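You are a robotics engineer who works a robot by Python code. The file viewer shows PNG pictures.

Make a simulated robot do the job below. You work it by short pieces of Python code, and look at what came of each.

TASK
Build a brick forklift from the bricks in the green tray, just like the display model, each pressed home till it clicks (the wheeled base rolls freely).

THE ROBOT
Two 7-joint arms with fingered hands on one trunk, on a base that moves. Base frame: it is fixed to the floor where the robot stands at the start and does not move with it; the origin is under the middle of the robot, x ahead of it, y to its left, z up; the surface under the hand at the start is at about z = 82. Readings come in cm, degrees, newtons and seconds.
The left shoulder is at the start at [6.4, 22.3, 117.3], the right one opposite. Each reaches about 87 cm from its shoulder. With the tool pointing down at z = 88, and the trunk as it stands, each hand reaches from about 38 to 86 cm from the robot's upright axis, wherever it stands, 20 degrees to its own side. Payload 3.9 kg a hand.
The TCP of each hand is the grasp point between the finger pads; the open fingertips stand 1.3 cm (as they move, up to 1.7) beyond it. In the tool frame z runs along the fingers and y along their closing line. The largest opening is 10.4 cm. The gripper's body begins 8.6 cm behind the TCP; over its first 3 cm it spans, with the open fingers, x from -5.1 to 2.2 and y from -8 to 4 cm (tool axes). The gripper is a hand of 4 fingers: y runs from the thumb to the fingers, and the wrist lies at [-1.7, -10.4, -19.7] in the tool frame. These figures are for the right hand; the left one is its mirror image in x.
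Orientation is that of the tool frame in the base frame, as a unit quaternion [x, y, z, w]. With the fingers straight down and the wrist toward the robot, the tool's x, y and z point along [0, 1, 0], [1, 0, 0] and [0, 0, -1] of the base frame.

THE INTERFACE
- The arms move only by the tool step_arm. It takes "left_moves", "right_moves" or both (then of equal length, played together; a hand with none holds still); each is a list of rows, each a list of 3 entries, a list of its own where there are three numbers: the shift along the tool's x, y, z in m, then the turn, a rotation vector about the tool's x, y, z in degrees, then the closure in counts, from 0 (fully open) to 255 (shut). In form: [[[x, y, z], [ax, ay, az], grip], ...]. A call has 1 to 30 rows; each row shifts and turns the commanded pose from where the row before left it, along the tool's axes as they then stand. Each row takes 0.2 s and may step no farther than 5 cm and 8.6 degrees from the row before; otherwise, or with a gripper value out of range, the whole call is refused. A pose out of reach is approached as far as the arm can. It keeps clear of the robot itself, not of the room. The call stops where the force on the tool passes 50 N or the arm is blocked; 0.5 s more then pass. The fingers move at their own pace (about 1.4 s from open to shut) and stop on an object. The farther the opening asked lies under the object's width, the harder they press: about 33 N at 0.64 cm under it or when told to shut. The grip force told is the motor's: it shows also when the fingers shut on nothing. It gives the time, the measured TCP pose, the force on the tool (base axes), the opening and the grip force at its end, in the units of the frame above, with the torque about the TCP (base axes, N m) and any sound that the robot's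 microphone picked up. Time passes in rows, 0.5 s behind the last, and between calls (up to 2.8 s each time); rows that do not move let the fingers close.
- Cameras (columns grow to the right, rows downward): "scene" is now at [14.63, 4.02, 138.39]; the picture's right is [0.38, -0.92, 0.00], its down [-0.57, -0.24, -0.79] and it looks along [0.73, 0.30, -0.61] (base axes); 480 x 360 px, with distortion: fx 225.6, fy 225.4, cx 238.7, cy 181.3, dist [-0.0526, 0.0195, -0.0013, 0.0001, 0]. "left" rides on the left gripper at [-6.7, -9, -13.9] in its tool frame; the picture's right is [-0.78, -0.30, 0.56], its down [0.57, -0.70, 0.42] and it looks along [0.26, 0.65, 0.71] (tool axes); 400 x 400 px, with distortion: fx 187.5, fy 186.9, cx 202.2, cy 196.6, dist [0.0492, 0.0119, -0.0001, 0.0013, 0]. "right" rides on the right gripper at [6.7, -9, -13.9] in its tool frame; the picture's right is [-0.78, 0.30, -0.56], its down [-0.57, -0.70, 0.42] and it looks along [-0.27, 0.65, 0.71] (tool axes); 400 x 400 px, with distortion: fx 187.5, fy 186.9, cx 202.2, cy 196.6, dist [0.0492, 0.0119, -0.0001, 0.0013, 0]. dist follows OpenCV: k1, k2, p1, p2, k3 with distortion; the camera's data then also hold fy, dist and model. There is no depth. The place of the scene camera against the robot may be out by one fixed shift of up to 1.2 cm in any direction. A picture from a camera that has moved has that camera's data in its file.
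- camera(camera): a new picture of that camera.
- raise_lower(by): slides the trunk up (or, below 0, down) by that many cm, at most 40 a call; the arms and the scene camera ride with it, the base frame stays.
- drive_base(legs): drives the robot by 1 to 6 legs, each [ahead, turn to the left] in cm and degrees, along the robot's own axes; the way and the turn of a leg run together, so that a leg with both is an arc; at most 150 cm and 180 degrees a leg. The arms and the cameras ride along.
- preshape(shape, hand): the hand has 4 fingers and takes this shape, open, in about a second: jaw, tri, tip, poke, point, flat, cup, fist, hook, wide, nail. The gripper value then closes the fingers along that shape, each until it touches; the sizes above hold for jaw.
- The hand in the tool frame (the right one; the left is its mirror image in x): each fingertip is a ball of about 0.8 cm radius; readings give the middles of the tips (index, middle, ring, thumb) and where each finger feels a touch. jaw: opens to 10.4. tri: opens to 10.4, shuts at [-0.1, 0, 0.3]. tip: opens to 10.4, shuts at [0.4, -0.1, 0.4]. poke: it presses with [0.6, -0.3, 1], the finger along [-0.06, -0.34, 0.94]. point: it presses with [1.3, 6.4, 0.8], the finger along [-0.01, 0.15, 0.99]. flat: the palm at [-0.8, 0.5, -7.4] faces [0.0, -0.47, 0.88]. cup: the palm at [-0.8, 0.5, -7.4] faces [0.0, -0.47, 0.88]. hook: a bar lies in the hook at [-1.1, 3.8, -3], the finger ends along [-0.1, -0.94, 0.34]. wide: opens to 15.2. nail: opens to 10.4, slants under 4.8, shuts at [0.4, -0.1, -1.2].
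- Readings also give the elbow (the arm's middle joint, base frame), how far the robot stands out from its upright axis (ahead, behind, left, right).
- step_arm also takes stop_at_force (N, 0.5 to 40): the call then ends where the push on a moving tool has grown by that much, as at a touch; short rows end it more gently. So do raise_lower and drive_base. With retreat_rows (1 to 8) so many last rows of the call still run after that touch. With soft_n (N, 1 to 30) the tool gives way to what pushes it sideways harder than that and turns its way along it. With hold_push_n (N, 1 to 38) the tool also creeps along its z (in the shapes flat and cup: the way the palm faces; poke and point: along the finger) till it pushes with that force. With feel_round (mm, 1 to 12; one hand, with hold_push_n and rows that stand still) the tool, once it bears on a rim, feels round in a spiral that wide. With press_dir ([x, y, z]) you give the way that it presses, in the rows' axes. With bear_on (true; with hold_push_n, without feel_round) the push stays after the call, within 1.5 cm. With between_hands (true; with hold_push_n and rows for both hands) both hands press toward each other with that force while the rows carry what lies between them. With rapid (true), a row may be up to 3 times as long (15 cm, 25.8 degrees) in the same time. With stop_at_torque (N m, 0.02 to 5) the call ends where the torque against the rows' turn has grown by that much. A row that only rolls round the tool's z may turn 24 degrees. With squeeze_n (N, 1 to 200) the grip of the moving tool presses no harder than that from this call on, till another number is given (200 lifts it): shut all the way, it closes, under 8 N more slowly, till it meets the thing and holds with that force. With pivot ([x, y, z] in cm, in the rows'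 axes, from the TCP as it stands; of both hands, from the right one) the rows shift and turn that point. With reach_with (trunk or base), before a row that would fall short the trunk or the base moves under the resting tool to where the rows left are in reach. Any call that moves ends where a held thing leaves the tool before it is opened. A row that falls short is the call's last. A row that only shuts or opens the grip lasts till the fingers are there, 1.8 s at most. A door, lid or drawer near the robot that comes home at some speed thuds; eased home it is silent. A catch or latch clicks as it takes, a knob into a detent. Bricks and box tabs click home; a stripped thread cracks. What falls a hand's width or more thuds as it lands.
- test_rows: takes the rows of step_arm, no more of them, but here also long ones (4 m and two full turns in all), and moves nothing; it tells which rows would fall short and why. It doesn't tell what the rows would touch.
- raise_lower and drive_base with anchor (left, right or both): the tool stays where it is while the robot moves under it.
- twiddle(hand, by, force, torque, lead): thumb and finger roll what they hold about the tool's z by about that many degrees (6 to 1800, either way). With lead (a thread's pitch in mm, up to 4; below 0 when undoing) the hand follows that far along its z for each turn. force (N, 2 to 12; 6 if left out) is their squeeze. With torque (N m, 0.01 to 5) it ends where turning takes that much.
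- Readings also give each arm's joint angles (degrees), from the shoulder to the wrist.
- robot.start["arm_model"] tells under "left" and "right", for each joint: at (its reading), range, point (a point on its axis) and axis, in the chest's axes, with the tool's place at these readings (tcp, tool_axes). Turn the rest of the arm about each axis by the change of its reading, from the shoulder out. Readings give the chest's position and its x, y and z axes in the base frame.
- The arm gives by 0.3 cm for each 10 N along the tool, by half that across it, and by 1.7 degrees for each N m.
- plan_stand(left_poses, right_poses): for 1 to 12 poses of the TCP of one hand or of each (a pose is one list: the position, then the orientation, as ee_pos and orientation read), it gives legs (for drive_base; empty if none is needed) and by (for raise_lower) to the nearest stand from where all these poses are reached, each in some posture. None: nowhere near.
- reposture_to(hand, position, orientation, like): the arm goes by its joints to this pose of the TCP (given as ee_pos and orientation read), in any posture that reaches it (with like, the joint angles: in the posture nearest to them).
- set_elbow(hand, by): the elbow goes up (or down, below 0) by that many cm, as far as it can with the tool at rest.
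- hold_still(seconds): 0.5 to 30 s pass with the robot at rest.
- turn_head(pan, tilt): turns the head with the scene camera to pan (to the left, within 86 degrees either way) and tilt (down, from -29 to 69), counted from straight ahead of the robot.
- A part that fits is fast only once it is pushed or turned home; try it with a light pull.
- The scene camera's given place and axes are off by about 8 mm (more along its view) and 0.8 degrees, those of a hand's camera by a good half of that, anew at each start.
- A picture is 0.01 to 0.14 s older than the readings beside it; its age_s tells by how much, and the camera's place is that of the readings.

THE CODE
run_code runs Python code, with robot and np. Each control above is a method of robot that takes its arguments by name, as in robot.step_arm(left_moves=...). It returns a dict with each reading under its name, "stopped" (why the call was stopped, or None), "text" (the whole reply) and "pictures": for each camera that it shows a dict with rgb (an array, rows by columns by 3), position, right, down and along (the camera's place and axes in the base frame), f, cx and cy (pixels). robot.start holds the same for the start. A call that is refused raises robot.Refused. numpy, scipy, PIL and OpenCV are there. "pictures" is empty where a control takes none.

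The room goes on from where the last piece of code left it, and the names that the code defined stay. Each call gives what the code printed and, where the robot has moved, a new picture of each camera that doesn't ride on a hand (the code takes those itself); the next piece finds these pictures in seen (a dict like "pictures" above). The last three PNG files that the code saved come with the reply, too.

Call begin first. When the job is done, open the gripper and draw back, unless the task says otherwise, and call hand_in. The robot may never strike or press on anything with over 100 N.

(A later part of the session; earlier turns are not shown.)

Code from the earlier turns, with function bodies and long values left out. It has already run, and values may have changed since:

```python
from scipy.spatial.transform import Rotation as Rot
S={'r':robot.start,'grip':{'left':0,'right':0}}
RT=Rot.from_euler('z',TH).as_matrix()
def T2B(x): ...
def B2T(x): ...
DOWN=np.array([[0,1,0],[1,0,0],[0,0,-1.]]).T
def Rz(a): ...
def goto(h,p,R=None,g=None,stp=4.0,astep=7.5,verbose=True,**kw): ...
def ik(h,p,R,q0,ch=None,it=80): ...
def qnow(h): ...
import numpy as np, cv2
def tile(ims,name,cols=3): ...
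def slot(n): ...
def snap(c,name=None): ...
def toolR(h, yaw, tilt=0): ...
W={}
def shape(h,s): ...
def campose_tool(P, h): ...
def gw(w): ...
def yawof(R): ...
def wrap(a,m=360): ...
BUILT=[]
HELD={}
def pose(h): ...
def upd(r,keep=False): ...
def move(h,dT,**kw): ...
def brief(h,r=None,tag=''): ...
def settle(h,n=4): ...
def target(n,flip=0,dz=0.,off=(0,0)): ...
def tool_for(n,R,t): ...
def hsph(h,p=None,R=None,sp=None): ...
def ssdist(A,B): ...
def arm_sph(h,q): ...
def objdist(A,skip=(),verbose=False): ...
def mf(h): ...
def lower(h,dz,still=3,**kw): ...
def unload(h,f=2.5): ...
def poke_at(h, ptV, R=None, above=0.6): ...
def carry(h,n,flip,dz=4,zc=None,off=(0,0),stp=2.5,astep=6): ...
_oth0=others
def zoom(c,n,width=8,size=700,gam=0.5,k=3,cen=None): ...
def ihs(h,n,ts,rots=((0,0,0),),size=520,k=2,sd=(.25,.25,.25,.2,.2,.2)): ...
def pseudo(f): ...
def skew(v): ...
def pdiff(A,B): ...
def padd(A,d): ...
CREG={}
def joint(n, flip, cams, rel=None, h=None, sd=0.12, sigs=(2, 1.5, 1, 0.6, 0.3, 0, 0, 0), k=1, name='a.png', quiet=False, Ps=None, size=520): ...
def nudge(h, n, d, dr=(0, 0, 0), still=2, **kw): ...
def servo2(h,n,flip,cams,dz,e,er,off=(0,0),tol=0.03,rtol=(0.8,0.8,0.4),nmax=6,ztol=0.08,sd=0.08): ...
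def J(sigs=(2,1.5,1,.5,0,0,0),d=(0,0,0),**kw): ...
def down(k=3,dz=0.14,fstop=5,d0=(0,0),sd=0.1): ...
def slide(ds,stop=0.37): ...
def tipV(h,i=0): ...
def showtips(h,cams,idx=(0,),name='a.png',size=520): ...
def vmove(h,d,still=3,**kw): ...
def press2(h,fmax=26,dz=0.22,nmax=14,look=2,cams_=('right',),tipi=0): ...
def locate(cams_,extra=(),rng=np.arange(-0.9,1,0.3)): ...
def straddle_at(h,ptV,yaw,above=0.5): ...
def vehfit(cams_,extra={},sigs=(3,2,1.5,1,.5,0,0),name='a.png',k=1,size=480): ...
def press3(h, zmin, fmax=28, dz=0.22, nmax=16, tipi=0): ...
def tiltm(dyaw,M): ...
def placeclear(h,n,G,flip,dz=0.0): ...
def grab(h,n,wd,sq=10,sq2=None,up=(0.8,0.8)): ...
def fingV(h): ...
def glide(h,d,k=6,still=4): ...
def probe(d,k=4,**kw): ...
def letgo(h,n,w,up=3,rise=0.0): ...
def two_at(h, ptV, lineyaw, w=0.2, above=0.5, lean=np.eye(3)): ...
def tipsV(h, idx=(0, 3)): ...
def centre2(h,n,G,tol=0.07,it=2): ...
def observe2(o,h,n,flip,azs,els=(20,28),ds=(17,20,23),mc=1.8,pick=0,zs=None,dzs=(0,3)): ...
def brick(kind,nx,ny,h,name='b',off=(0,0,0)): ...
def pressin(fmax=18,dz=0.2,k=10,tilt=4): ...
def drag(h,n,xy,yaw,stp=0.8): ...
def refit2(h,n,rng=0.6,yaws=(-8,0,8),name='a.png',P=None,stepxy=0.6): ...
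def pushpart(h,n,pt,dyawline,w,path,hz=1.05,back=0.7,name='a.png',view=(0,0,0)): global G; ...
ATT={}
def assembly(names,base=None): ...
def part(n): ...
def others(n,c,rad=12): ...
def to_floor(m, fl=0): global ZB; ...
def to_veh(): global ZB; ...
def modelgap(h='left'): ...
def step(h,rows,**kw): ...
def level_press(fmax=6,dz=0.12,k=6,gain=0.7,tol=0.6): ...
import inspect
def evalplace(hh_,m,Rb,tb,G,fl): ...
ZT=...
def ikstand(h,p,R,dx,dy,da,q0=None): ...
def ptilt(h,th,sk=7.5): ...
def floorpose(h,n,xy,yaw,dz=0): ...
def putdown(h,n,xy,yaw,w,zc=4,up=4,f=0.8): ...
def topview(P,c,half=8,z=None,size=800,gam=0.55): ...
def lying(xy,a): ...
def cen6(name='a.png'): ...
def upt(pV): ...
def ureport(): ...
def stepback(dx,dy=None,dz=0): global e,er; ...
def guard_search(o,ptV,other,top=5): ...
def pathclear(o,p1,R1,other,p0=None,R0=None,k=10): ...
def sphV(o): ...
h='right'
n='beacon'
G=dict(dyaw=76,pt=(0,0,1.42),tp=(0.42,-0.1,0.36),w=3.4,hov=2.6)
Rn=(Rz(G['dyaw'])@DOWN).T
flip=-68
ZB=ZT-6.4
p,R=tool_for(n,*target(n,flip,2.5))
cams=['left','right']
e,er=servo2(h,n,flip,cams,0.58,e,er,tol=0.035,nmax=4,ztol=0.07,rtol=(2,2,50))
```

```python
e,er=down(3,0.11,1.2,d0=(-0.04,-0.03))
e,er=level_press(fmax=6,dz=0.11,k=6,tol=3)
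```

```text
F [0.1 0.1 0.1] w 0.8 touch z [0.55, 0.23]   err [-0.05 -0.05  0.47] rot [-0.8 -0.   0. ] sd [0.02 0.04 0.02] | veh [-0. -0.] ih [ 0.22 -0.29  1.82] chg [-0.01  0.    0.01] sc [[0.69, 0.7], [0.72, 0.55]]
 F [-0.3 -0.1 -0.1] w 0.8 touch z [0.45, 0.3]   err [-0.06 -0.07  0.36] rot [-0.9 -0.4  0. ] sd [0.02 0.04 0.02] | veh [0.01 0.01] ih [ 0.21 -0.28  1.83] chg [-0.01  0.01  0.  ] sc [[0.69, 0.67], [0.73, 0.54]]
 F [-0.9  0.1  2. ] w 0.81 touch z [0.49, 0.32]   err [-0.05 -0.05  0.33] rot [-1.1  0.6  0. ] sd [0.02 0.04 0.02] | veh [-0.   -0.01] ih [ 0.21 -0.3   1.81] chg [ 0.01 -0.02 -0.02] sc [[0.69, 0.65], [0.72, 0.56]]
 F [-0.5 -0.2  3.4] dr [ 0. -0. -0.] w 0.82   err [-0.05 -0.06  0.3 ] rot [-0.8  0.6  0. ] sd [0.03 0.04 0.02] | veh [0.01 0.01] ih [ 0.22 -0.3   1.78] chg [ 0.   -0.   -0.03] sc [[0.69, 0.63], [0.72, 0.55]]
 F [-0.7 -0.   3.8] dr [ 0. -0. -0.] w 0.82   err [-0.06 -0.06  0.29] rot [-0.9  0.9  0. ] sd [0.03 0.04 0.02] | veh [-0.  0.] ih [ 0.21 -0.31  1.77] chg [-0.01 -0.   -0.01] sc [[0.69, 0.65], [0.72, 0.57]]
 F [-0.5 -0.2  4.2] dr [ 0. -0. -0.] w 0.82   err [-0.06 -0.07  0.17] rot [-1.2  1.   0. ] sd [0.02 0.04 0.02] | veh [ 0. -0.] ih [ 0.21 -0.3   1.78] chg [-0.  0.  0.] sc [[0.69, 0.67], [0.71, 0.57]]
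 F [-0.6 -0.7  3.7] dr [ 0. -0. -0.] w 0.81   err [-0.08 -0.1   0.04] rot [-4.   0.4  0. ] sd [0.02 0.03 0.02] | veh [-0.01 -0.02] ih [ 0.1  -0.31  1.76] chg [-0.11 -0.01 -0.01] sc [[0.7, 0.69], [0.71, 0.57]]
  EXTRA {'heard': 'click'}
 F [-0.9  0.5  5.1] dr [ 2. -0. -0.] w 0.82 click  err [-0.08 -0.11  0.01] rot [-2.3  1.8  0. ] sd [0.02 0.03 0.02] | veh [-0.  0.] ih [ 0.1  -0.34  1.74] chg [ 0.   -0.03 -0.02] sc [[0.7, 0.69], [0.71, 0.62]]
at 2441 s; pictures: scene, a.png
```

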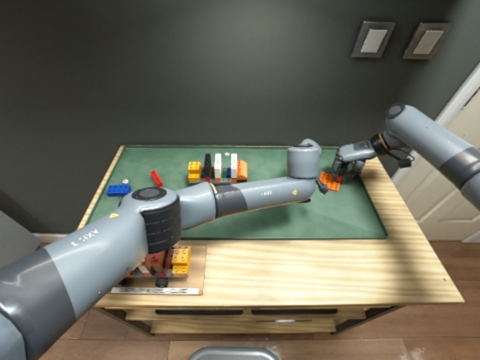

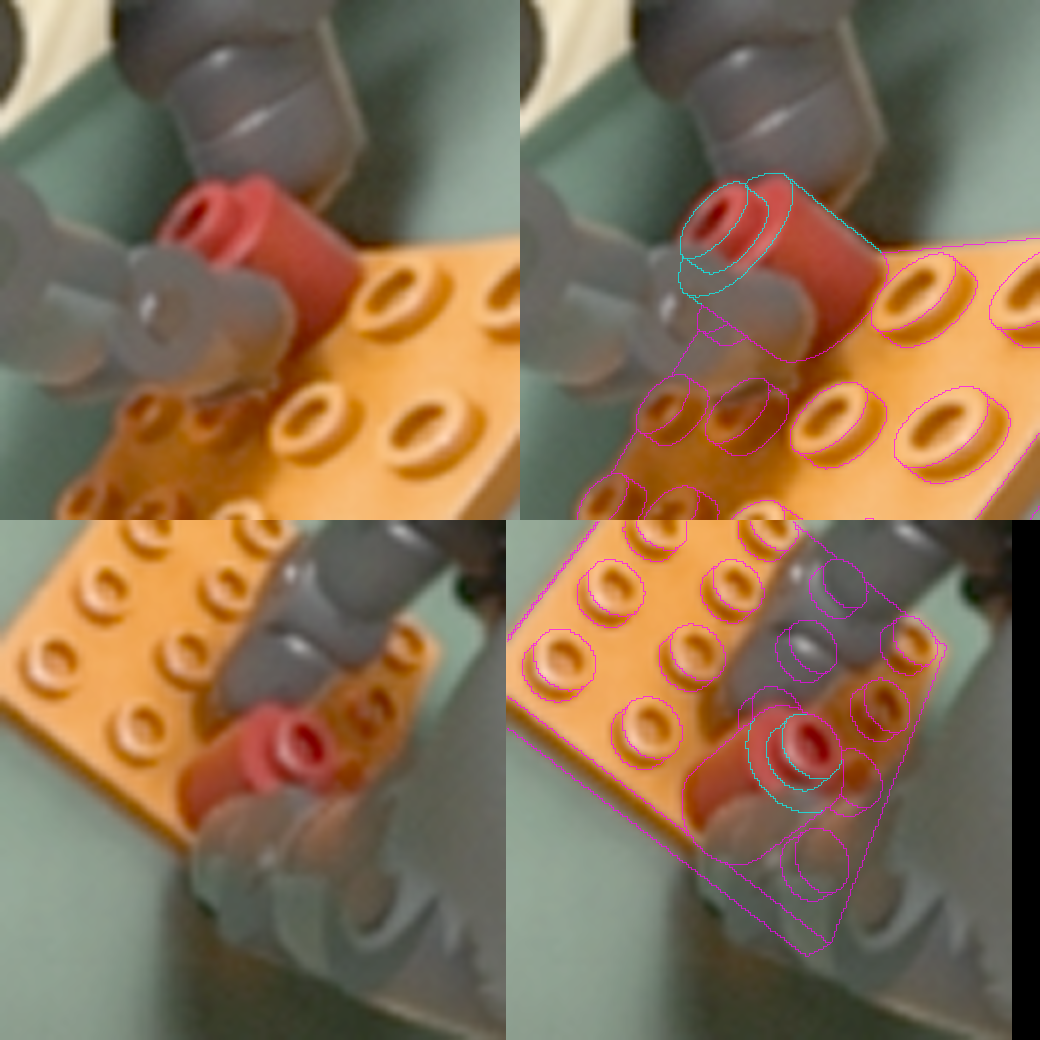

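```python
unload(h,0.5)
step(h,[[[0,0,0],[0,0,0],gw(3.0)]]*6);settle(h,3);brief(h);HELD.pop('beacon',None);W['beacon']=(np.eye(3),np.zeros(3));BUILT.append('beacon')
print('hand tilt',tiltm if 0 else B2T(pose(h)[1][:,2]))
def beacon_in_tool():
    out=vehfit(['right','left'],sigs=(2,1.5,1,.5,0,0),name='a.png',k=2);P=snap(h);p,R=campose_tool(P,h);Rb,tb=out[0][:2]
    x=R.T@(tb+Rb@(slot('beacon')+[0,0,1.42])-p);print('in tool',x);return x
for i in range(3):
    x=beacon_in_tool();d=pose(h)[1]@(x-[0.42,-0.2,0.36])
    if np.linalg.norm(d)<0.07: break
    goto(h,pose(h)[0]+d*0.8,verbose=False);settle(h,2)
brief(h)
```

```text
T [ 83.48 -32.59  85.  ] F [-1.2 -0.8 -0.7] M [-0.01  0.    0.  ] w 0.94 gf 7.9 tips [[0.86, 1.02, 0.32], [-1.09, -0.23, -5.67], [0.06, -1.58, 0.35]] {'mean force': [0.3, 0.0, 0.2], 'touch': [[0.52, 0.49, 0.41], None, None, [0.04, -0.99, 0.27]]} 
 T [ 83.5  -32.6   84.97] F [-0.5 -0.8  0.5] M [ 0.    0.   -0.01] w 3.17 gf 0.1 tips [[0.91, 2.17, 0.4], [-1.05, -0.31, -4.61], [0.1, -2.45, 0.19]] {'mean force': [0.19, -0.22, -0.04]} 
hand tilt [-0.03  0.09 -1.  ]
  veh right [ 83.34 -30.17  76.1 ] yaw 65.7 [0.66]
  veh left [ 83.28 -30.13  76.1 ] yaw 66.1 [0.68]
in tool [ 0.26 -0.16  0.43]
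  veh right [ 83.32 -30.06  76.1 ] yaw 65.8 [0.65]
  veh left [ 83.28 -30.13  76.1 ] yaw 66.1 [0.69]
in tool [ 0.36 -0.14  0.46]
  veh right [ 83.31 -30.1   76.1 ] yaw 65.7 [0.67]
  veh left [ 83.28 -30.12  76.1 ] yaw 66.1 [0.69]
in tool [ 0.4  -0.31  0.19]
 T [ 83.54 -32.53  84.87] F [-0.3 -0.4 -0.4] M [0.   0.01 0.03] w 3.17 gf 0.1 tips [[0.91, 2.17, 0.4], [-1.05, -0.31, -4.61], [0.1, -2.45, 0.19]] {'mean force': [-0.13, 0.04, 0.0]}
at 2449 s; pictures: scene, a.png
```

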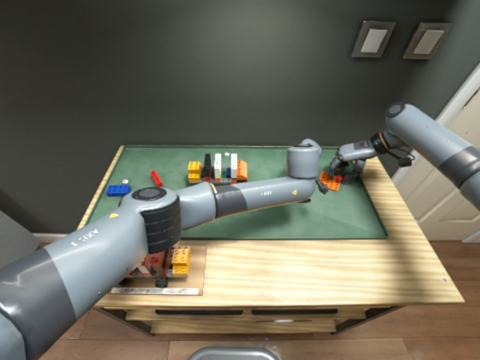

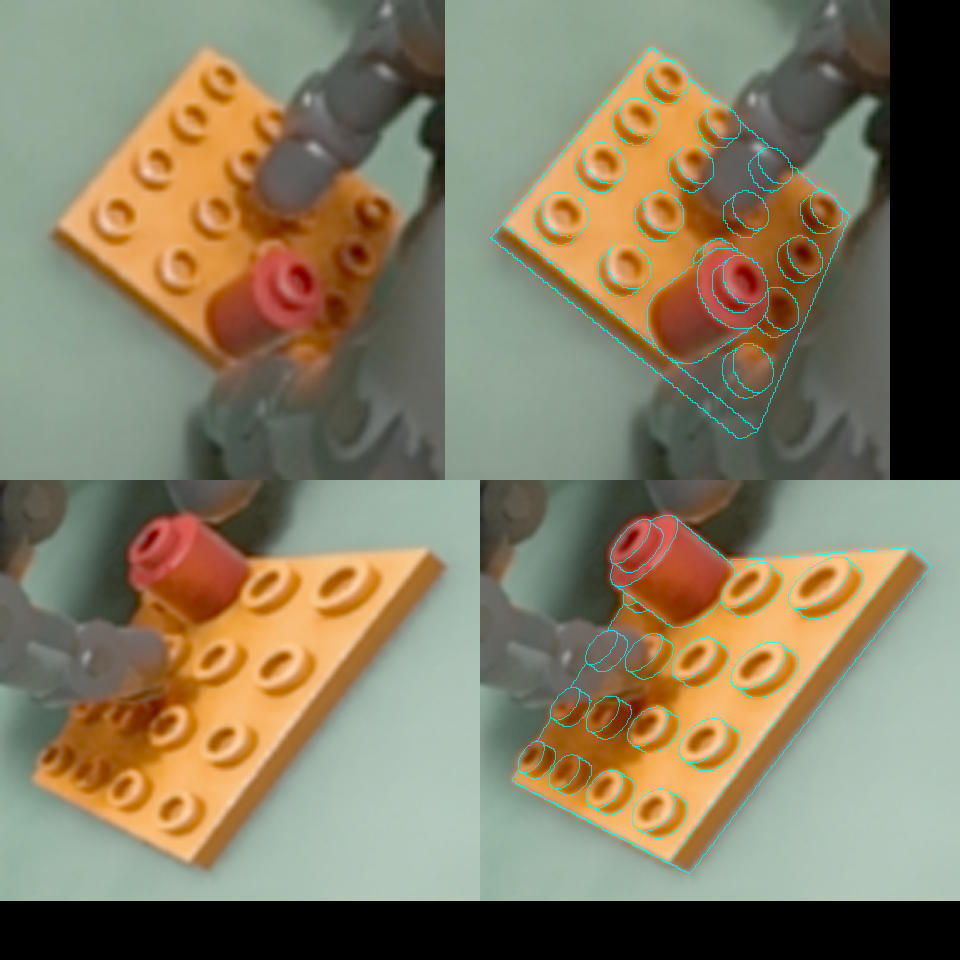

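```python
x=beacon_in_tool()
if x[2]<0.3: lower(h,-0.1);x=beacon_in_tool()
n='roof';W[n]=target(n);ATT['roof']=['beacon'];BUILT[:]=[];to_veh();flip=0
G=dict(dyaw=wrap(yawof(pose(h)[1]@DOWN.T)-yawof(W[n][0])),pt=(-2.4,-0.8,2.06),tp=(0.42,-0.2,0.36),w=3.2);print(G)
ok=grab(h,n,1.2,7,7,up=(0.5,0.6,0.6))
ims=[zoom('left',n,width=10,size=500,cen=W[n][1]+[0,0,2])]
if ok: ims.append(ihs(h,n,[HELD[n][2]],size=500))
tile(ims,'a.png',2);print(BUILT,B2T(W['base'][1]))
```

```text
veh right [ 83.19 -30.21  76.1 ] yaw 65.8 [0.66]
  veh left [ 83.28 -30.12  76.1 ] yaw 66.1 [0.69]
in tool [ 0.48 -0.26  0.28]
  veh right [ 83.28 -30.13  76.1 ] yaw 65.7 [0.67]
  veh left [ 83.28 -30.13  76.1 ] yaw 66.1 [0.69]
in tool [ 0.45 -0.18  0.5 ]
{'dyaw': np.float64(9.239296420467156), 'pt': (-2.4, -0.8, 2.06), 'tp': (0.42, -0.2, 0.36), 'w': 3.2}
  shut T [ 83.53 -32.57  85.13] F [ 0.3 -1.2  0.2] M [ 0.01  0.02 -0.01] w 1.34 gf 7.5 tips [[0.83, 1.36, 0.42], [-1.09, -0.28, -5.06], [-0.2, -1.29, 0.21]] {'touch': [[0.61, 0.8, 0.31], None, None, [0.1, -0.66, 0.28]]} 
  lift T [ 83.76 -32.55  86.83] F [ 1.   1.1 -0.5] M [-0.03 -0.01  0.  ] w 1.29 gf 7.2 tips [[0.83, 1.36, 0.42], [-1.16, -0.31, -5.7], [-0.2, -1.29, 0.21]] {'touch': [[0.62, 0.77, 0.25], None, None, [0.09, -0.74, 0.31]]} 
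  held T [ 83.75 -32.55  86.78] F [-0.7  0.3 -0.3] M [ 0.07 -0.04  0.  ] w 1.3 gf 6.7 tips [[0.83, 1.36, 0.42], [-1.16, -0.31, -5.7], [-0.11, -1.25, 0.3]] {'mean force': [0.37, 0.03, -0.32], 'touch': [[0.6, 0.84, 0.37], None, None, [0.11, -0.72, 0.27]]} 
  ih 0.72 [0.86 2.35 2.7 ] [ 4.  -2.6 -3.2] z 84.25
['o14a', 'k14', 'k24', 'slope', 'blue', 'w_a', 'r14a', 'green', 'g_l', 'g_r', 'y24', 'y22', 'o14b', 'w_b', 'kwin'] [82.19  3.86 85.68]
at 2454 s; pictures: scene, a.png
```

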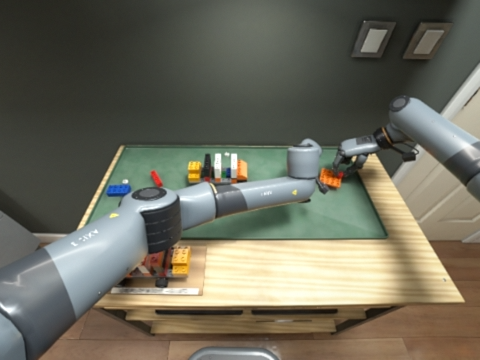

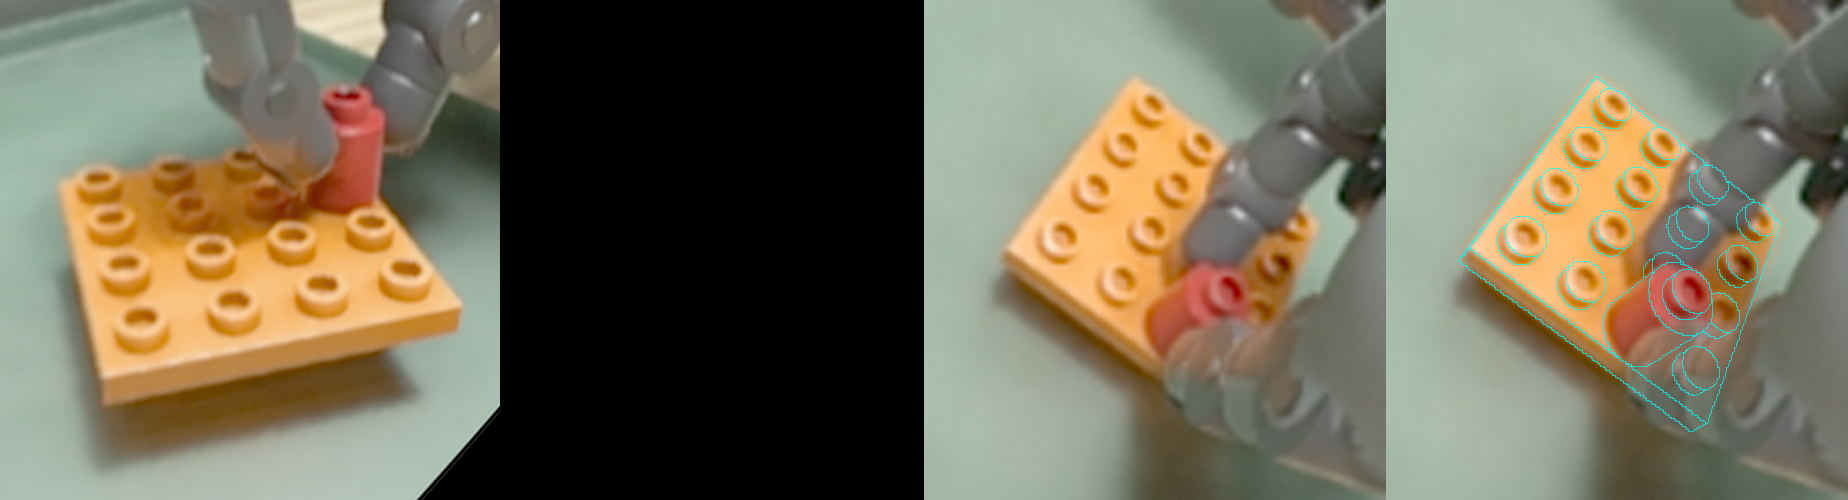

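```python
goto('left',pose('left')[0]+T2B([-1,3,15]),verbose=False,stop_at_force=4);print(objdist(arm_sph('left',qnow('left'))))
goto('left',T2B([82,10,103]),toolR('left',-30),verbose=False,stop_at_force=5)
goto('left',T2B([80,30,102]),toolR('left',-45),verbose=False,stop_at_force=5)
im=ihs(h,n,[HELD[n][2]],size=400)
move(h,[0,0,10],stp=1.5,verbose=False)
carry(h,n,flip,dz=3,zc=98.5,stp=2,astep=4)
out=vehfit(['right'],sigs=(4,3,2,1.5,1,.5,0,0),name='b.png')
O=observe2('left',h,n,flip,azs=(125,140,155),els=(12,18,25),ds=(18,21,24),zs=0.0)
cams=['left','right']
out=vehfit(cams,sigs=(4,3,2,1.5,1,.5,0,0),name='b.png')
e,er=joint(n,flip,cams,h=h,sd=0.3)
```

```text
(np.float64(9.04530494236161), 'model')
  ih 0.73 [0.85 2.32 2.7 ] [ 3.8 -2.5 -3.4] z 84.27
carry to [83.46  1.5  97.58] yaw 97 [ 71.  27. -45.  64.  99. -81. -53.] 0.0 34
  to other arm 21.2
 T [83.29  1.46 97.45] F [-0.6 -0.6  0.6] M [ 0.   -0.02  0.02] w 1.1 gf 6.7 tips [[0.85, 1.24, 0.36], [-1.02, -0.2, -5.81], [-0.07, -1.43, 0.38]] {'mean force': [0.05, 0.06, -0.12], 'touch': [[0.6, 0.71, 0.36], None, None, [0.16, -0.89, 0.33]]} 
  veh right [82.02  3.63 85.68] yaw 91.2 [0.71]
[87.  14.9 95.9] (140, 25, 18, 0.5, -0.45) hand 4.5 obj 3.9 [ 26.  45. -36. 111.  10. -44.  11.] 33
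[89.3 14.1 94. ] (125, 25, 18, 0.5, -0.45) hand 5.0 obj 3.2 [ 32.  47. -35. 103.  41. -37.  -8.] 41
[88.2 14.9 91.2] (125, 25, 18, 0.5, -0.45) hand 6.8 obj 2.1 [ 31.  47. -34. 101.  46. -40.   1.] 43
  !! model gap 1.0
  !! model gap 1.0
obs [86.91 14.97 95.95] elbow [41.36 39.52 98.73]
  veh left [82.23  3.66 85.68] yaw 91.4 [0.65]
  veh right [82.    3.63 85.68] yaw 91.3 [0.7]
  err [0.19 0.03 2.82] rot [ 0.3  0.1 -1.7] sd [0.01 0.01 0.01] | veh [0.04 0.02] ih [0.83 2.34 2.66] chg [-0.02  0.01 -0.04] sc [[0.67, 0.67], [0.71, 0.73]]
at 2495 s; pictures: scene, b.png, a.png
```

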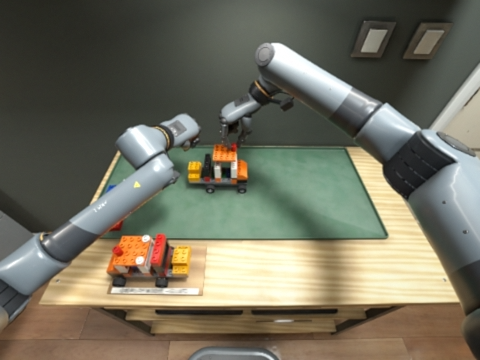

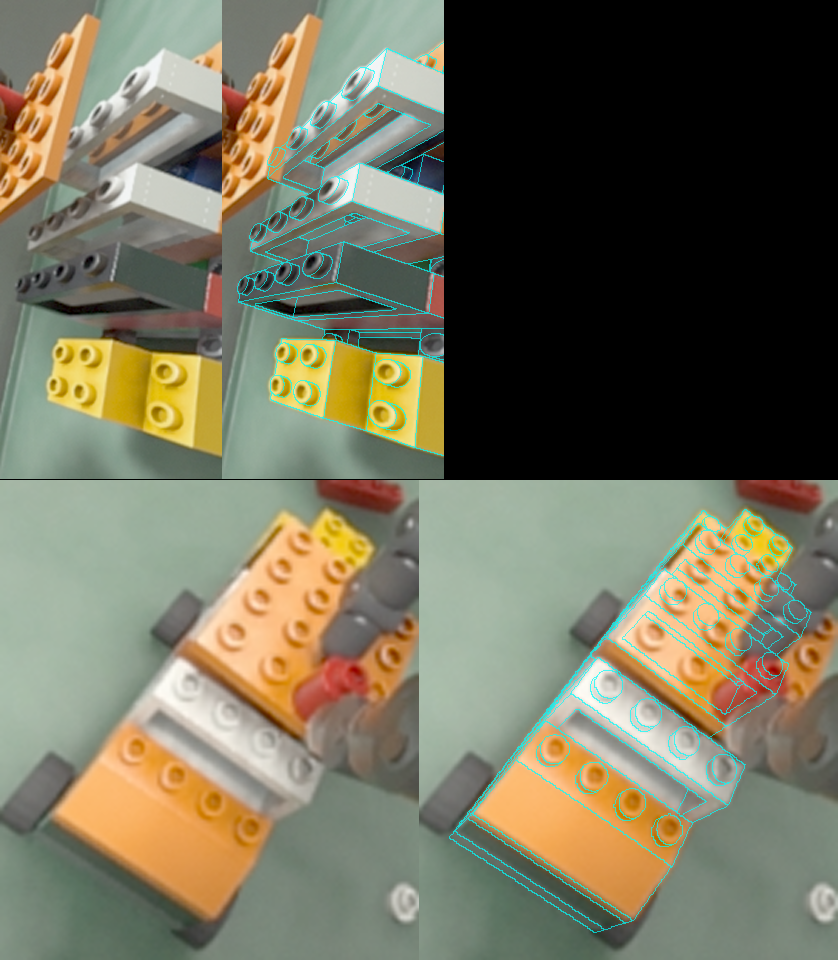

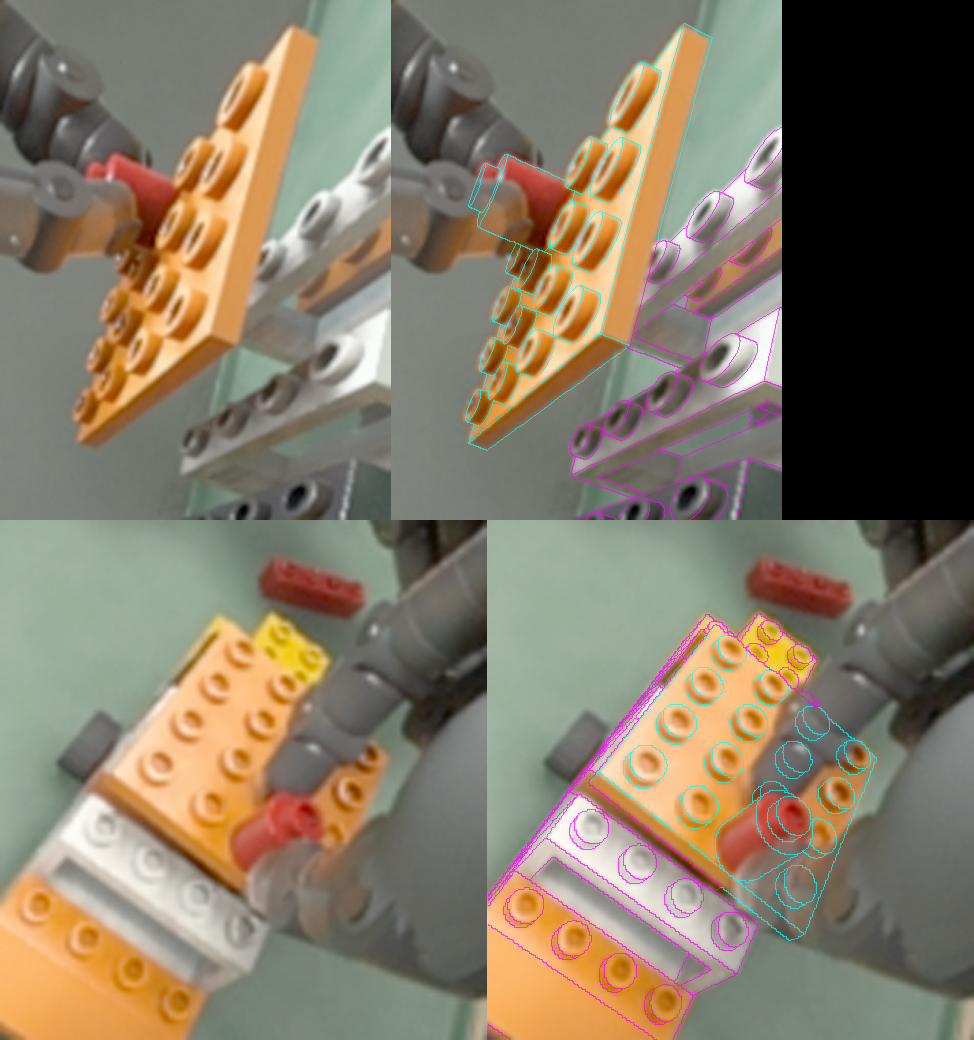

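```python
brief('left');r=upd(robot.set_elbow(hand='left',by=5));print('gap',modelgap('left'));CREG.clear()
out=vehfit(cams,sigs=(3,2,1.5,1,.5,0,0),name=None)
e,er=joint(n,flip,cams,h=h,sd=0.2)
e,er=servo2(h,n,flip,cams,1.1,e,er,tol=0.05,nmax=3,sd=0.12)
e,er=servo2(h,n,flip,cams,0.6,e,er,tol=0.03,nmax=5,ztol=0.07,rtol=(0.8,0.8,0.5))
```

```text
T [86.87 15.02 95.97] F [-0.2  0.2  0.2] M [0.03 0.01 0.02] w 0.01 gf 0.1 tips [[-0.78, -0.5, -5.66], [1.11, -0.73, -5.55], [-2.15, 1.67, -1.81]] {'mean force': [-0.18, -0.3, 0.41]} 
gap 4.592796762554441
  veh left [82.04  3.65 85.68] yaw 91.5 [0.66]
  veh right [82.02  3.62 85.68] yaw 91.2 [0.7]
  err [0.19 0.03 2.83] rot [ 0.3  0.1 -1.7] sd [0.01 0.01 0.01] | veh [-0.01 -0.03] ih [0.83 2.34 2.66] chg [-0. -0. -0.] sc [[0.67, 0.68], [0.71, 0.74]]
  err [0.07 0.03 1.23] rot [ 0.2  0.2 -0.7] sd [0.01 0.01 0.01] | veh [ 0.02 -0.01] ih [0.82 2.34 2.66] chg [-0.01  0.    0.  ] sc [[0.68, 0.66], [0.69, 0.71]]
  err [-0.05  0.02  1.14] rot [0.3 0.2 0.1] sd [0.01 0.01 0.01] | veh [-0.    0.01] ih [0.82 2.34 2.67] chg [-0.    0.    0.01] sc [[0.68, 0.67], [0.7, 0.72]]
  err [-0.04 -0.    0.6 ] rot [0.1 0.2 0.1] sd [0.01 0.01 0.01] | veh [0.01 0.01] ih [0.82 2.35 2.67] chg [-0.    0.    0.01] sc [[0.69, 0.67], [0.71, 0.72]]
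  err [-0.05 -0.01  0.61] rot [0.1 0.2 0.1] sd [0.01 0.01 0.01] | veh [-0.    0.01] ih [0.82 2.35 2.67] chg [-0. -0. -0.] sc [[0.69, 0.66], [0.71, 0.72]]
  err [ 0.04 -0.02  0.49] rot [-0.8  1.5 -0.3] sd [0.01 0.01 0.01] | veh [ 0. -0.] ih [0.79 2.35 2.75] chg [-0.03  0.    0.08] sc [[0.69, 0.66], [0.7, 0.73]]
  err [0.05 0.01 0.56] rot [-0.3  0.1 -0.3] sd [0.01 0.01 0.01] | veh [-0. -0.] ih [0.79 2.36 2.76] chg [-0.    0.01  0.01] sc [[0.69, 0.67], [0.7, 0.73]]
  err [ 0.03 -0.    0.57] rot [-0.3  0.1 -0.3] sd [0.01 0.01 0.01] | veh [0.   0.01] ih [0.78 2.36 2.76] chg [-0. -0.  0.] sc [[0.69, 0.67], [0.7, 0.73]]
at 2502 s; pictures: scene, a.png
```

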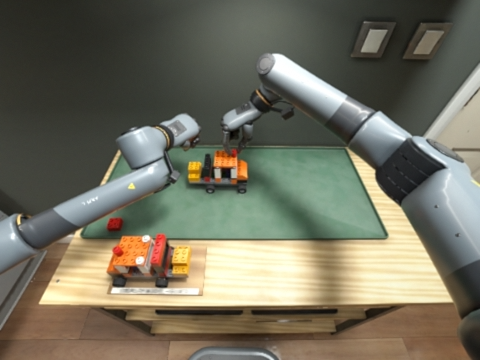

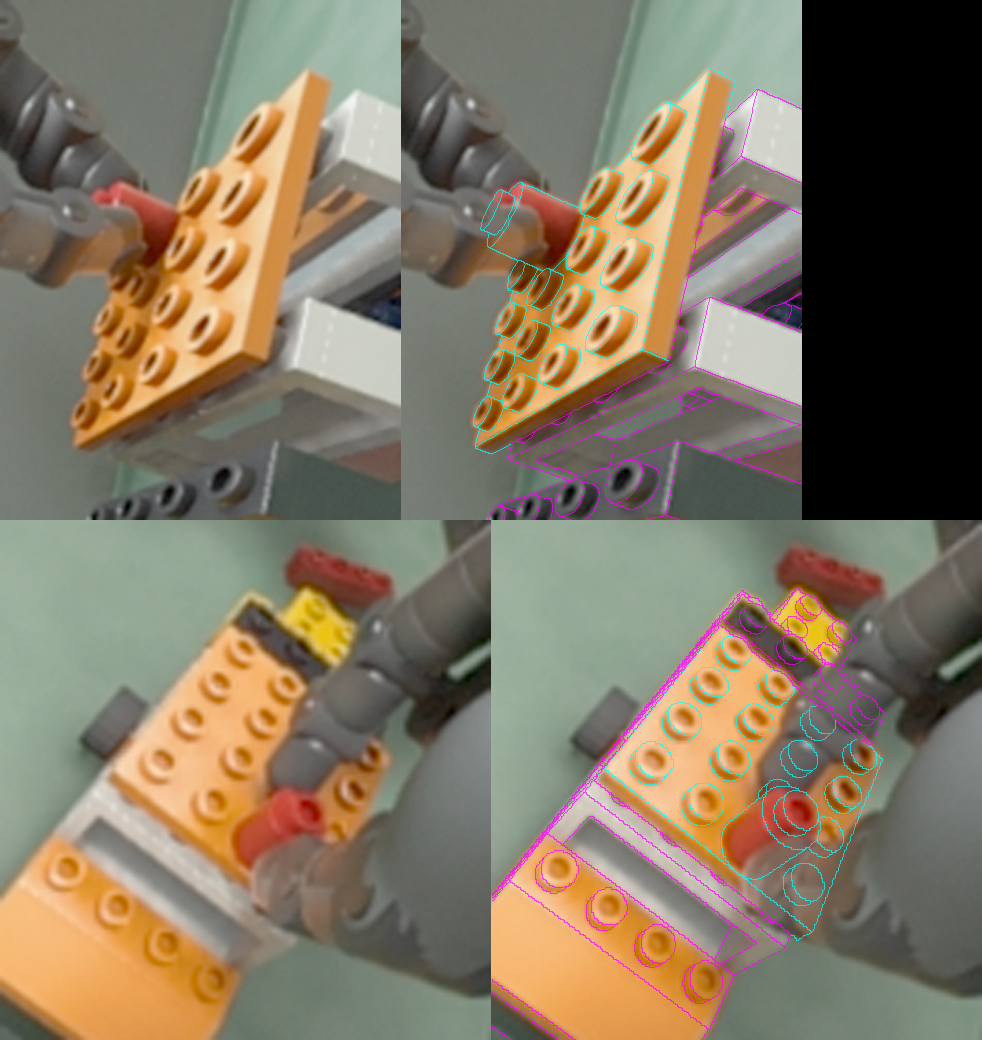

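```python
e,er=down(4,0.1,0.7,d0=(-0.015,0))
```

```text
F [-0.1  0.1 -0.2] w 1.01 touch z [0.43, 0.36]   err [ 0.03 -0.    0.56] rot [-0.3  0.1 -0.4] sd [0.01 0.01 0.01] | veh [0. 0.] ih [0.79 2.35 2.76] chg [ 0. -0. -0.] sc [[0.69, 0.67], [0.7, 0.73]]
 F [-0.2 -0.1 -0.1] w 1.01 touch z [0.39, 0.35]   err [ 0.04 -0.02  0.43] rot [-0.4  0.1 -0.3] sd [0.01 0.01 0.01] | veh [0.   0.01] ih [0.79 2.35 2.75] chg [ 0.   -0.   -0.01] sc [[0.69, 0.67], [0.7, 0.73]]
 F [-0.2  0.8  0.5] w 1.01 touch z [0.43, 0.3]   err [-0.02  0.    0.35] rot [-0.   0.  -0.2] sd [0.01 0.01 0.01] | veh [-0.05  0.  ] ih [0.81 2.36 2.74] chg [ 0.02  0.01 -0.01] sc [[0.69, 0.67], [0.7, 0.73]]
 F [0.2 0.1 1.9] w 1.02 touch z [0.35, 0.36]   err [-0.02  0.    0.34] rot [-0.  -0.2 -0.2] sd [0.01 0.01 0.01] | veh [ 0.01 -0.01] ih [0.81 2.36 2.7 ] chg [ 0.    0.   -0.04] sc [[0.69, 0.67], [0.69, 0.73]]
at 2507 s; pictures: scene, a.png
```

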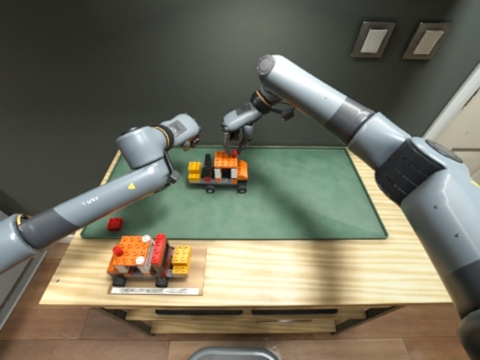

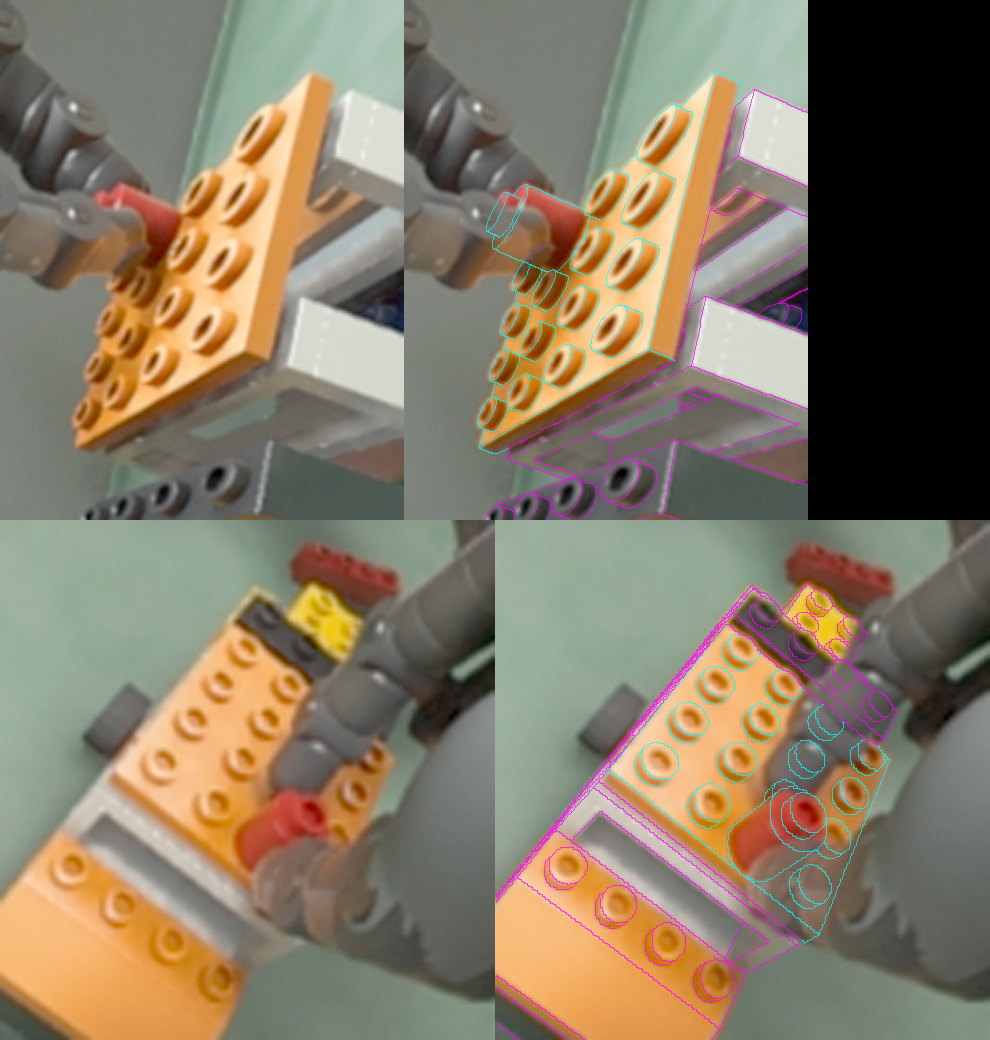

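```python
letgo(h,n,3.0,up=6,rise=0.1)
shape(h,'poke');settle(h,2);print(S['r'][h+'_fingertips'])
EX={'roof':0.34,'beacon':0.34}
def pokeR(h,yw,frac=1.0):
    R=toolR(h,yw);s=1 if h=='right' else -1;f=R@[-0.06*s,-0.34,0.94];rv=Rot.align_vectors([[0,0,-1]],[f])[0].as_rotvec();return Rot.from_rotvec(rv*frac).as_matrix()@R
Rb,tb=W['base'];tip=np.array(S['r'][h+'_fingertips'][0])
for yw in (60,75,90):
    for fr in (0.5,1.0):
        R=pokeR(h,yw,fr);p=tb+Rb@[0,0,7.04+0.9]-R@tip;q,e_,mm=ik(h,p,R,qnow(h));A=hsph(h,p,R);V_=(A[:,:3]-tb)@Rb
        db=(np.hypot(np.maximum(np.hypot(V_[:,0]+2.4,V_[:,1]+0.8)-0.8,0),np.maximum(V_[:,2]-9.4,0))-A[:,3]).min()
        print(yw,fr,q.round(),round(e_,2),round(mm),'beacon %.1f'%db,'other %.1f'%ssdist(np.r_[A,arm_sph(h,q)],np.r_[hsph('left'),arm_sph('left',qnow('left'))]))
```

```text
T [83.5   1.31 95.04] F [-0.2  0.7 -0.8] M [ 0.01  0.01 -0.01] w 1.02 gf 7.1 tips [[0.79, 1.19, 0.38], [-1.02, -0.2, -5.81], [0.01, -1.31, 0.27]] {'mean force': [-0.52, -0.23, -0.41], 'touch': [[0.69, 0.78, 0.39], None, None, [0.2, -0.73, 0.3]]} 
  opened T [83.53  1.31 95.11] F [-0.6 -0.4  0.4] M [-0.01  0.04  0.01] w 2.72 gf 0.0 tips [[0.9, 2.22, 0.5], [-1.08, -0.4, -4.7], [-0.01, -2.31, 0.3]] {'mean force': [0.11, 0.34, -0.03]} 
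[[0.6, -0.81, 0.05], [-1.13, -0.26, -4.52], [-3.07, -0.74, -5.34], [1.7, -0.09, -3.53]]
60 0.5 [ 60.  40. -57.  94.  72. -48.   1.] 0.0 50 beacon 0.9 other 2.7
60 1.0 [ 53.  42. -54.  98.  74. -39.  -3.] 0.0 46 beacon 0.9 other 4.2
75 0.5 [ 59.  34. -48.  85.  86. -58. -26.] 0.0 57 beacon 0.9 other 2.6
75 1.0 [ 51.  33. -41.  86.  89. -55. -33.] 0.0 56 beacon 0.9 other 4.2
90 0.5 [ 61.  27. -43.  73.  94. -71. -46.] 0.0 44 beacon 0.9 other 2.7
90 1.0 [ 56.  25. -34.  71.  97. -71. -52.] 0.0 44 beacon 0.9 other 4.1
at 2520 s; pictures: scene
```

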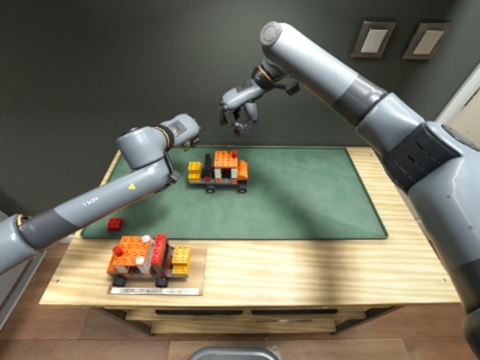

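```python
R=pokeR(h,75,0.7);poke_at(h,[0,0,7.04+0.34],R,above=1.0)
out=vehfit(['right','left'],extra=EX,sigs=(3,2,1.5,1,.5,0,0),name=None);tv=tipV(h);print(tv)
r=vmove(h,[-tv[0],-tv[1],-0.6],still=3,stop_at_force=2);print(tipV(h),mf(h))
snd=press3(h,7.3,fmax=12,dz=0.2,nmax=10)
cams=['left'];e,er=joint(n,flip,cams,rel=(np.eye(3),slot(n)+[0,0,0.33]),sd=0.05)
```

```text
veh right [82.19  3.59 85.68] yaw 91.3 [0.61]
  veh left [82.07  3.61 85.68] yaw 91.7 [0.65]
[0.05 0.03 9.31]
[-0.1   0.16  8.61] [ 0.06  0.06 -0.19]
  F [-0.3  0.1 -0.2] tipV [ 0.05 -0.04  8.6 ] w 0.0 touch [] [] 
  F [0.2 0.1 0.4] tipV [-0.04  0.1   8.32] w 0.0 touch [[0.96, -1.13, 0.51]] [] 
  F [-0.1  1.7  1.7] tipV [ 1.83 -0.14  8.13] w 0.0 touch [[0.47, 1.04, 1.06]] [] 
  F [ 0.2 -0.7  5.1] tipV [ 0.32 -0.02  8.02] w 0.0 touch [[0.77, -0.1, 0.99]] [] 
  F [-0.1 -0.   6.3] tipV [0.62 0.11 7.96] w 0.0 touch [[0.74, 0.07, 1.05]] [] 
  F [-0.2  0.8  9.5] tipV [0.99 0.06 7.82] w 0.0 touch [[0.85, 0.21, 0.98]] [] 
  F [-0.4  0.2 10.9] tipV [ 0.94 -0.01  7.83] w 0.0 touch [[0.81, -0.05, 0.86]] [] 
  F [-0.1  0.3 14.2] tipV [1.06 0.01 7.89] w 0.0 touch [[0.77, 0.33, 1.09]] [] 
  err [-0.07  0.08  0.35] rot [-2.  -1.2  1.1] sd [0.06 0.06 0.05] | veh [ 0.13 -0.03] ih  chg  sc [[0.41, 0.37]]
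at 2534 s; pictures: scene, a.png
```

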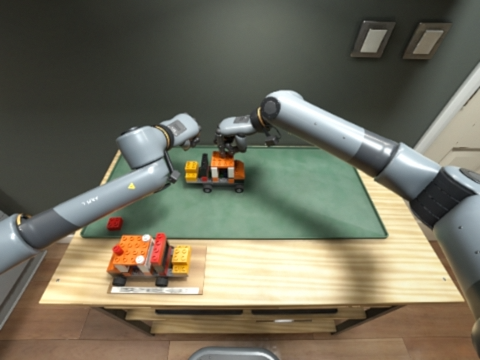

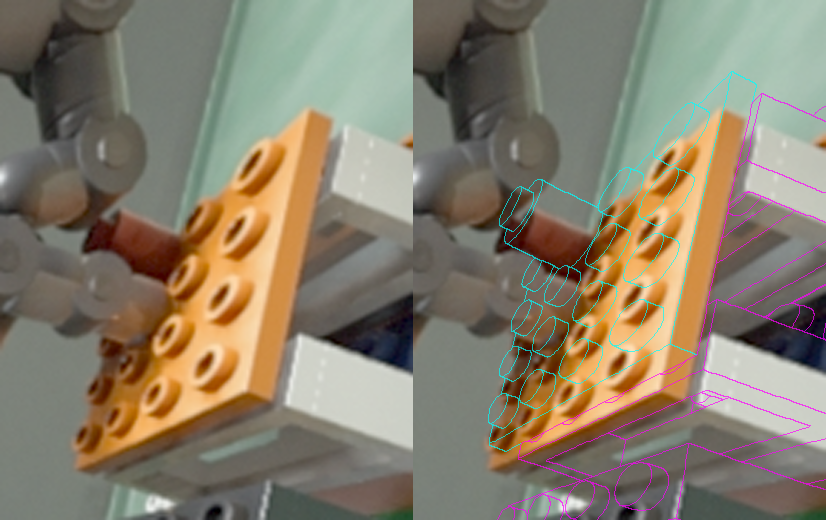

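```python
W['base']=(W['base'][0],W['base'][1]+W['base'][0]@[0.9,0,0]);CREG.clear()
out=vehfit(['left','right'],extra=EX,sigs=(4,3,2,1.5,1,.5,0,0),name=None);print(tipV(h))
e,er=joint(n,flip,cams,rel=(np.eye(3),slot(n)+[0,0,0.3]),sd=0.08)
tile([zoom('left',n,width=10,size=700,cen=target(n)[1]+[0,0,1])],'b.png',1);print(S['grip'],S['r'][h+'_fingertips'])
```

```text
veh left [82.08  4.5  85.68] yaw 91.6 [0.64]
  veh right [82.07  4.5  85.68] yaw 91.3 [0.6]
[ 0.15 -0.07  7.89]
  err [-0.02 -0.    0.28] rot [-0.6  0.4 -0.3] sd [0.02 0.02 0.01] | veh [-0.  0.] ih  chg  sc [[0.69, 0.63]]
{'left': 0, 'right': 0} [[0.72, 0.14, 0.35], [-1.13, -0.26, -4.52], [-3.07, -0.74, -5.34], [0.62, -0.26, -4.04]]
at 2534 s; pictures: a.png, b.png
```

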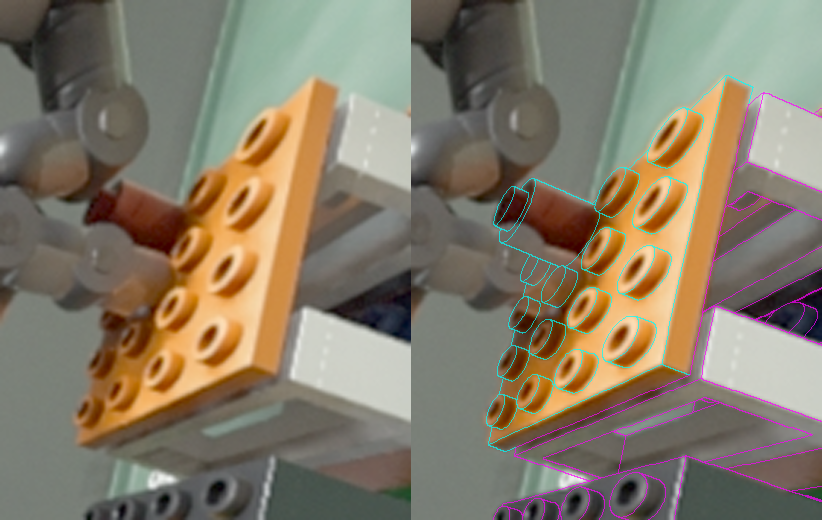

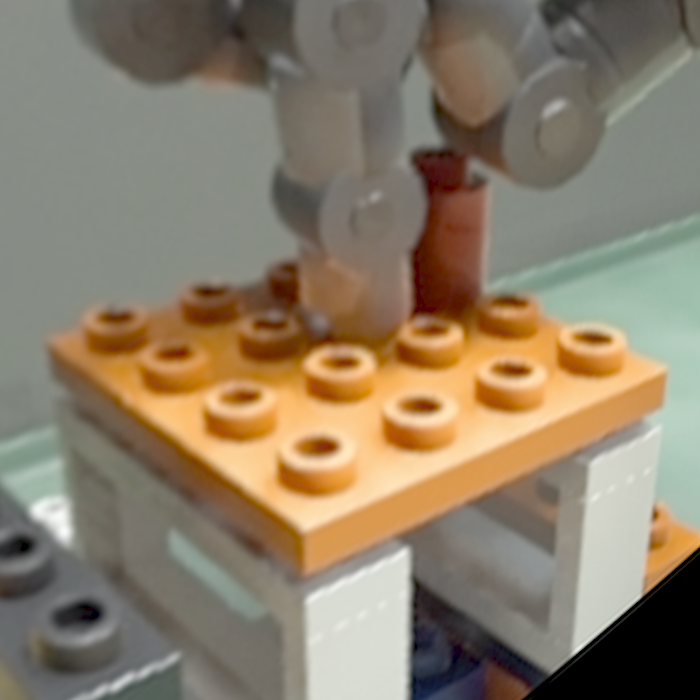

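```python
snd=press3(h,7.2,fmax=28,dz=0.2,nmax=9)
e,er=joint(n,flip,cams,rel=S['rel'],sd=0.15)
tile([zoom('left',n,width=10,size=700,cen=target(n)[1]+[0,0,1])],'b.png',1)
```

```text
F [-0.4 -0.4 16. ] tipV [-0.22 -0.12  8.14] w 0.0 touch [[0.82, 0.1, 0.91]] [] 
  F [ 0.1 -0.1 18.8] tipV [ 0.   -0.2   7.91] w 0.0 touch [[0.6, 0.28, 1.01]] [] 
  F [-0.1  0.1 20.4] tipV [-0.1  -0.14  7.76] w 0.0 touch [[0.69, 0.15, 1.03]] [] 
  EXTRA {'heard': 'pop'}
  F [ 0.3 -0.2 22.2] tipV [-0.05 -0.14  7.73] w 0.0 touch [[0.66, 0.09, 1.09]] ['heard: pop'] 
  err [-0.06 -0.02  0.11] rot [-0.5  3.1 -0.5] sd [0.02 0.02 0.01] | veh [ 0.18 -0.06] ih  chg  sc [[0.69, 0.63]]
at 2538 s; pictures: scene, a.png, b.png
```

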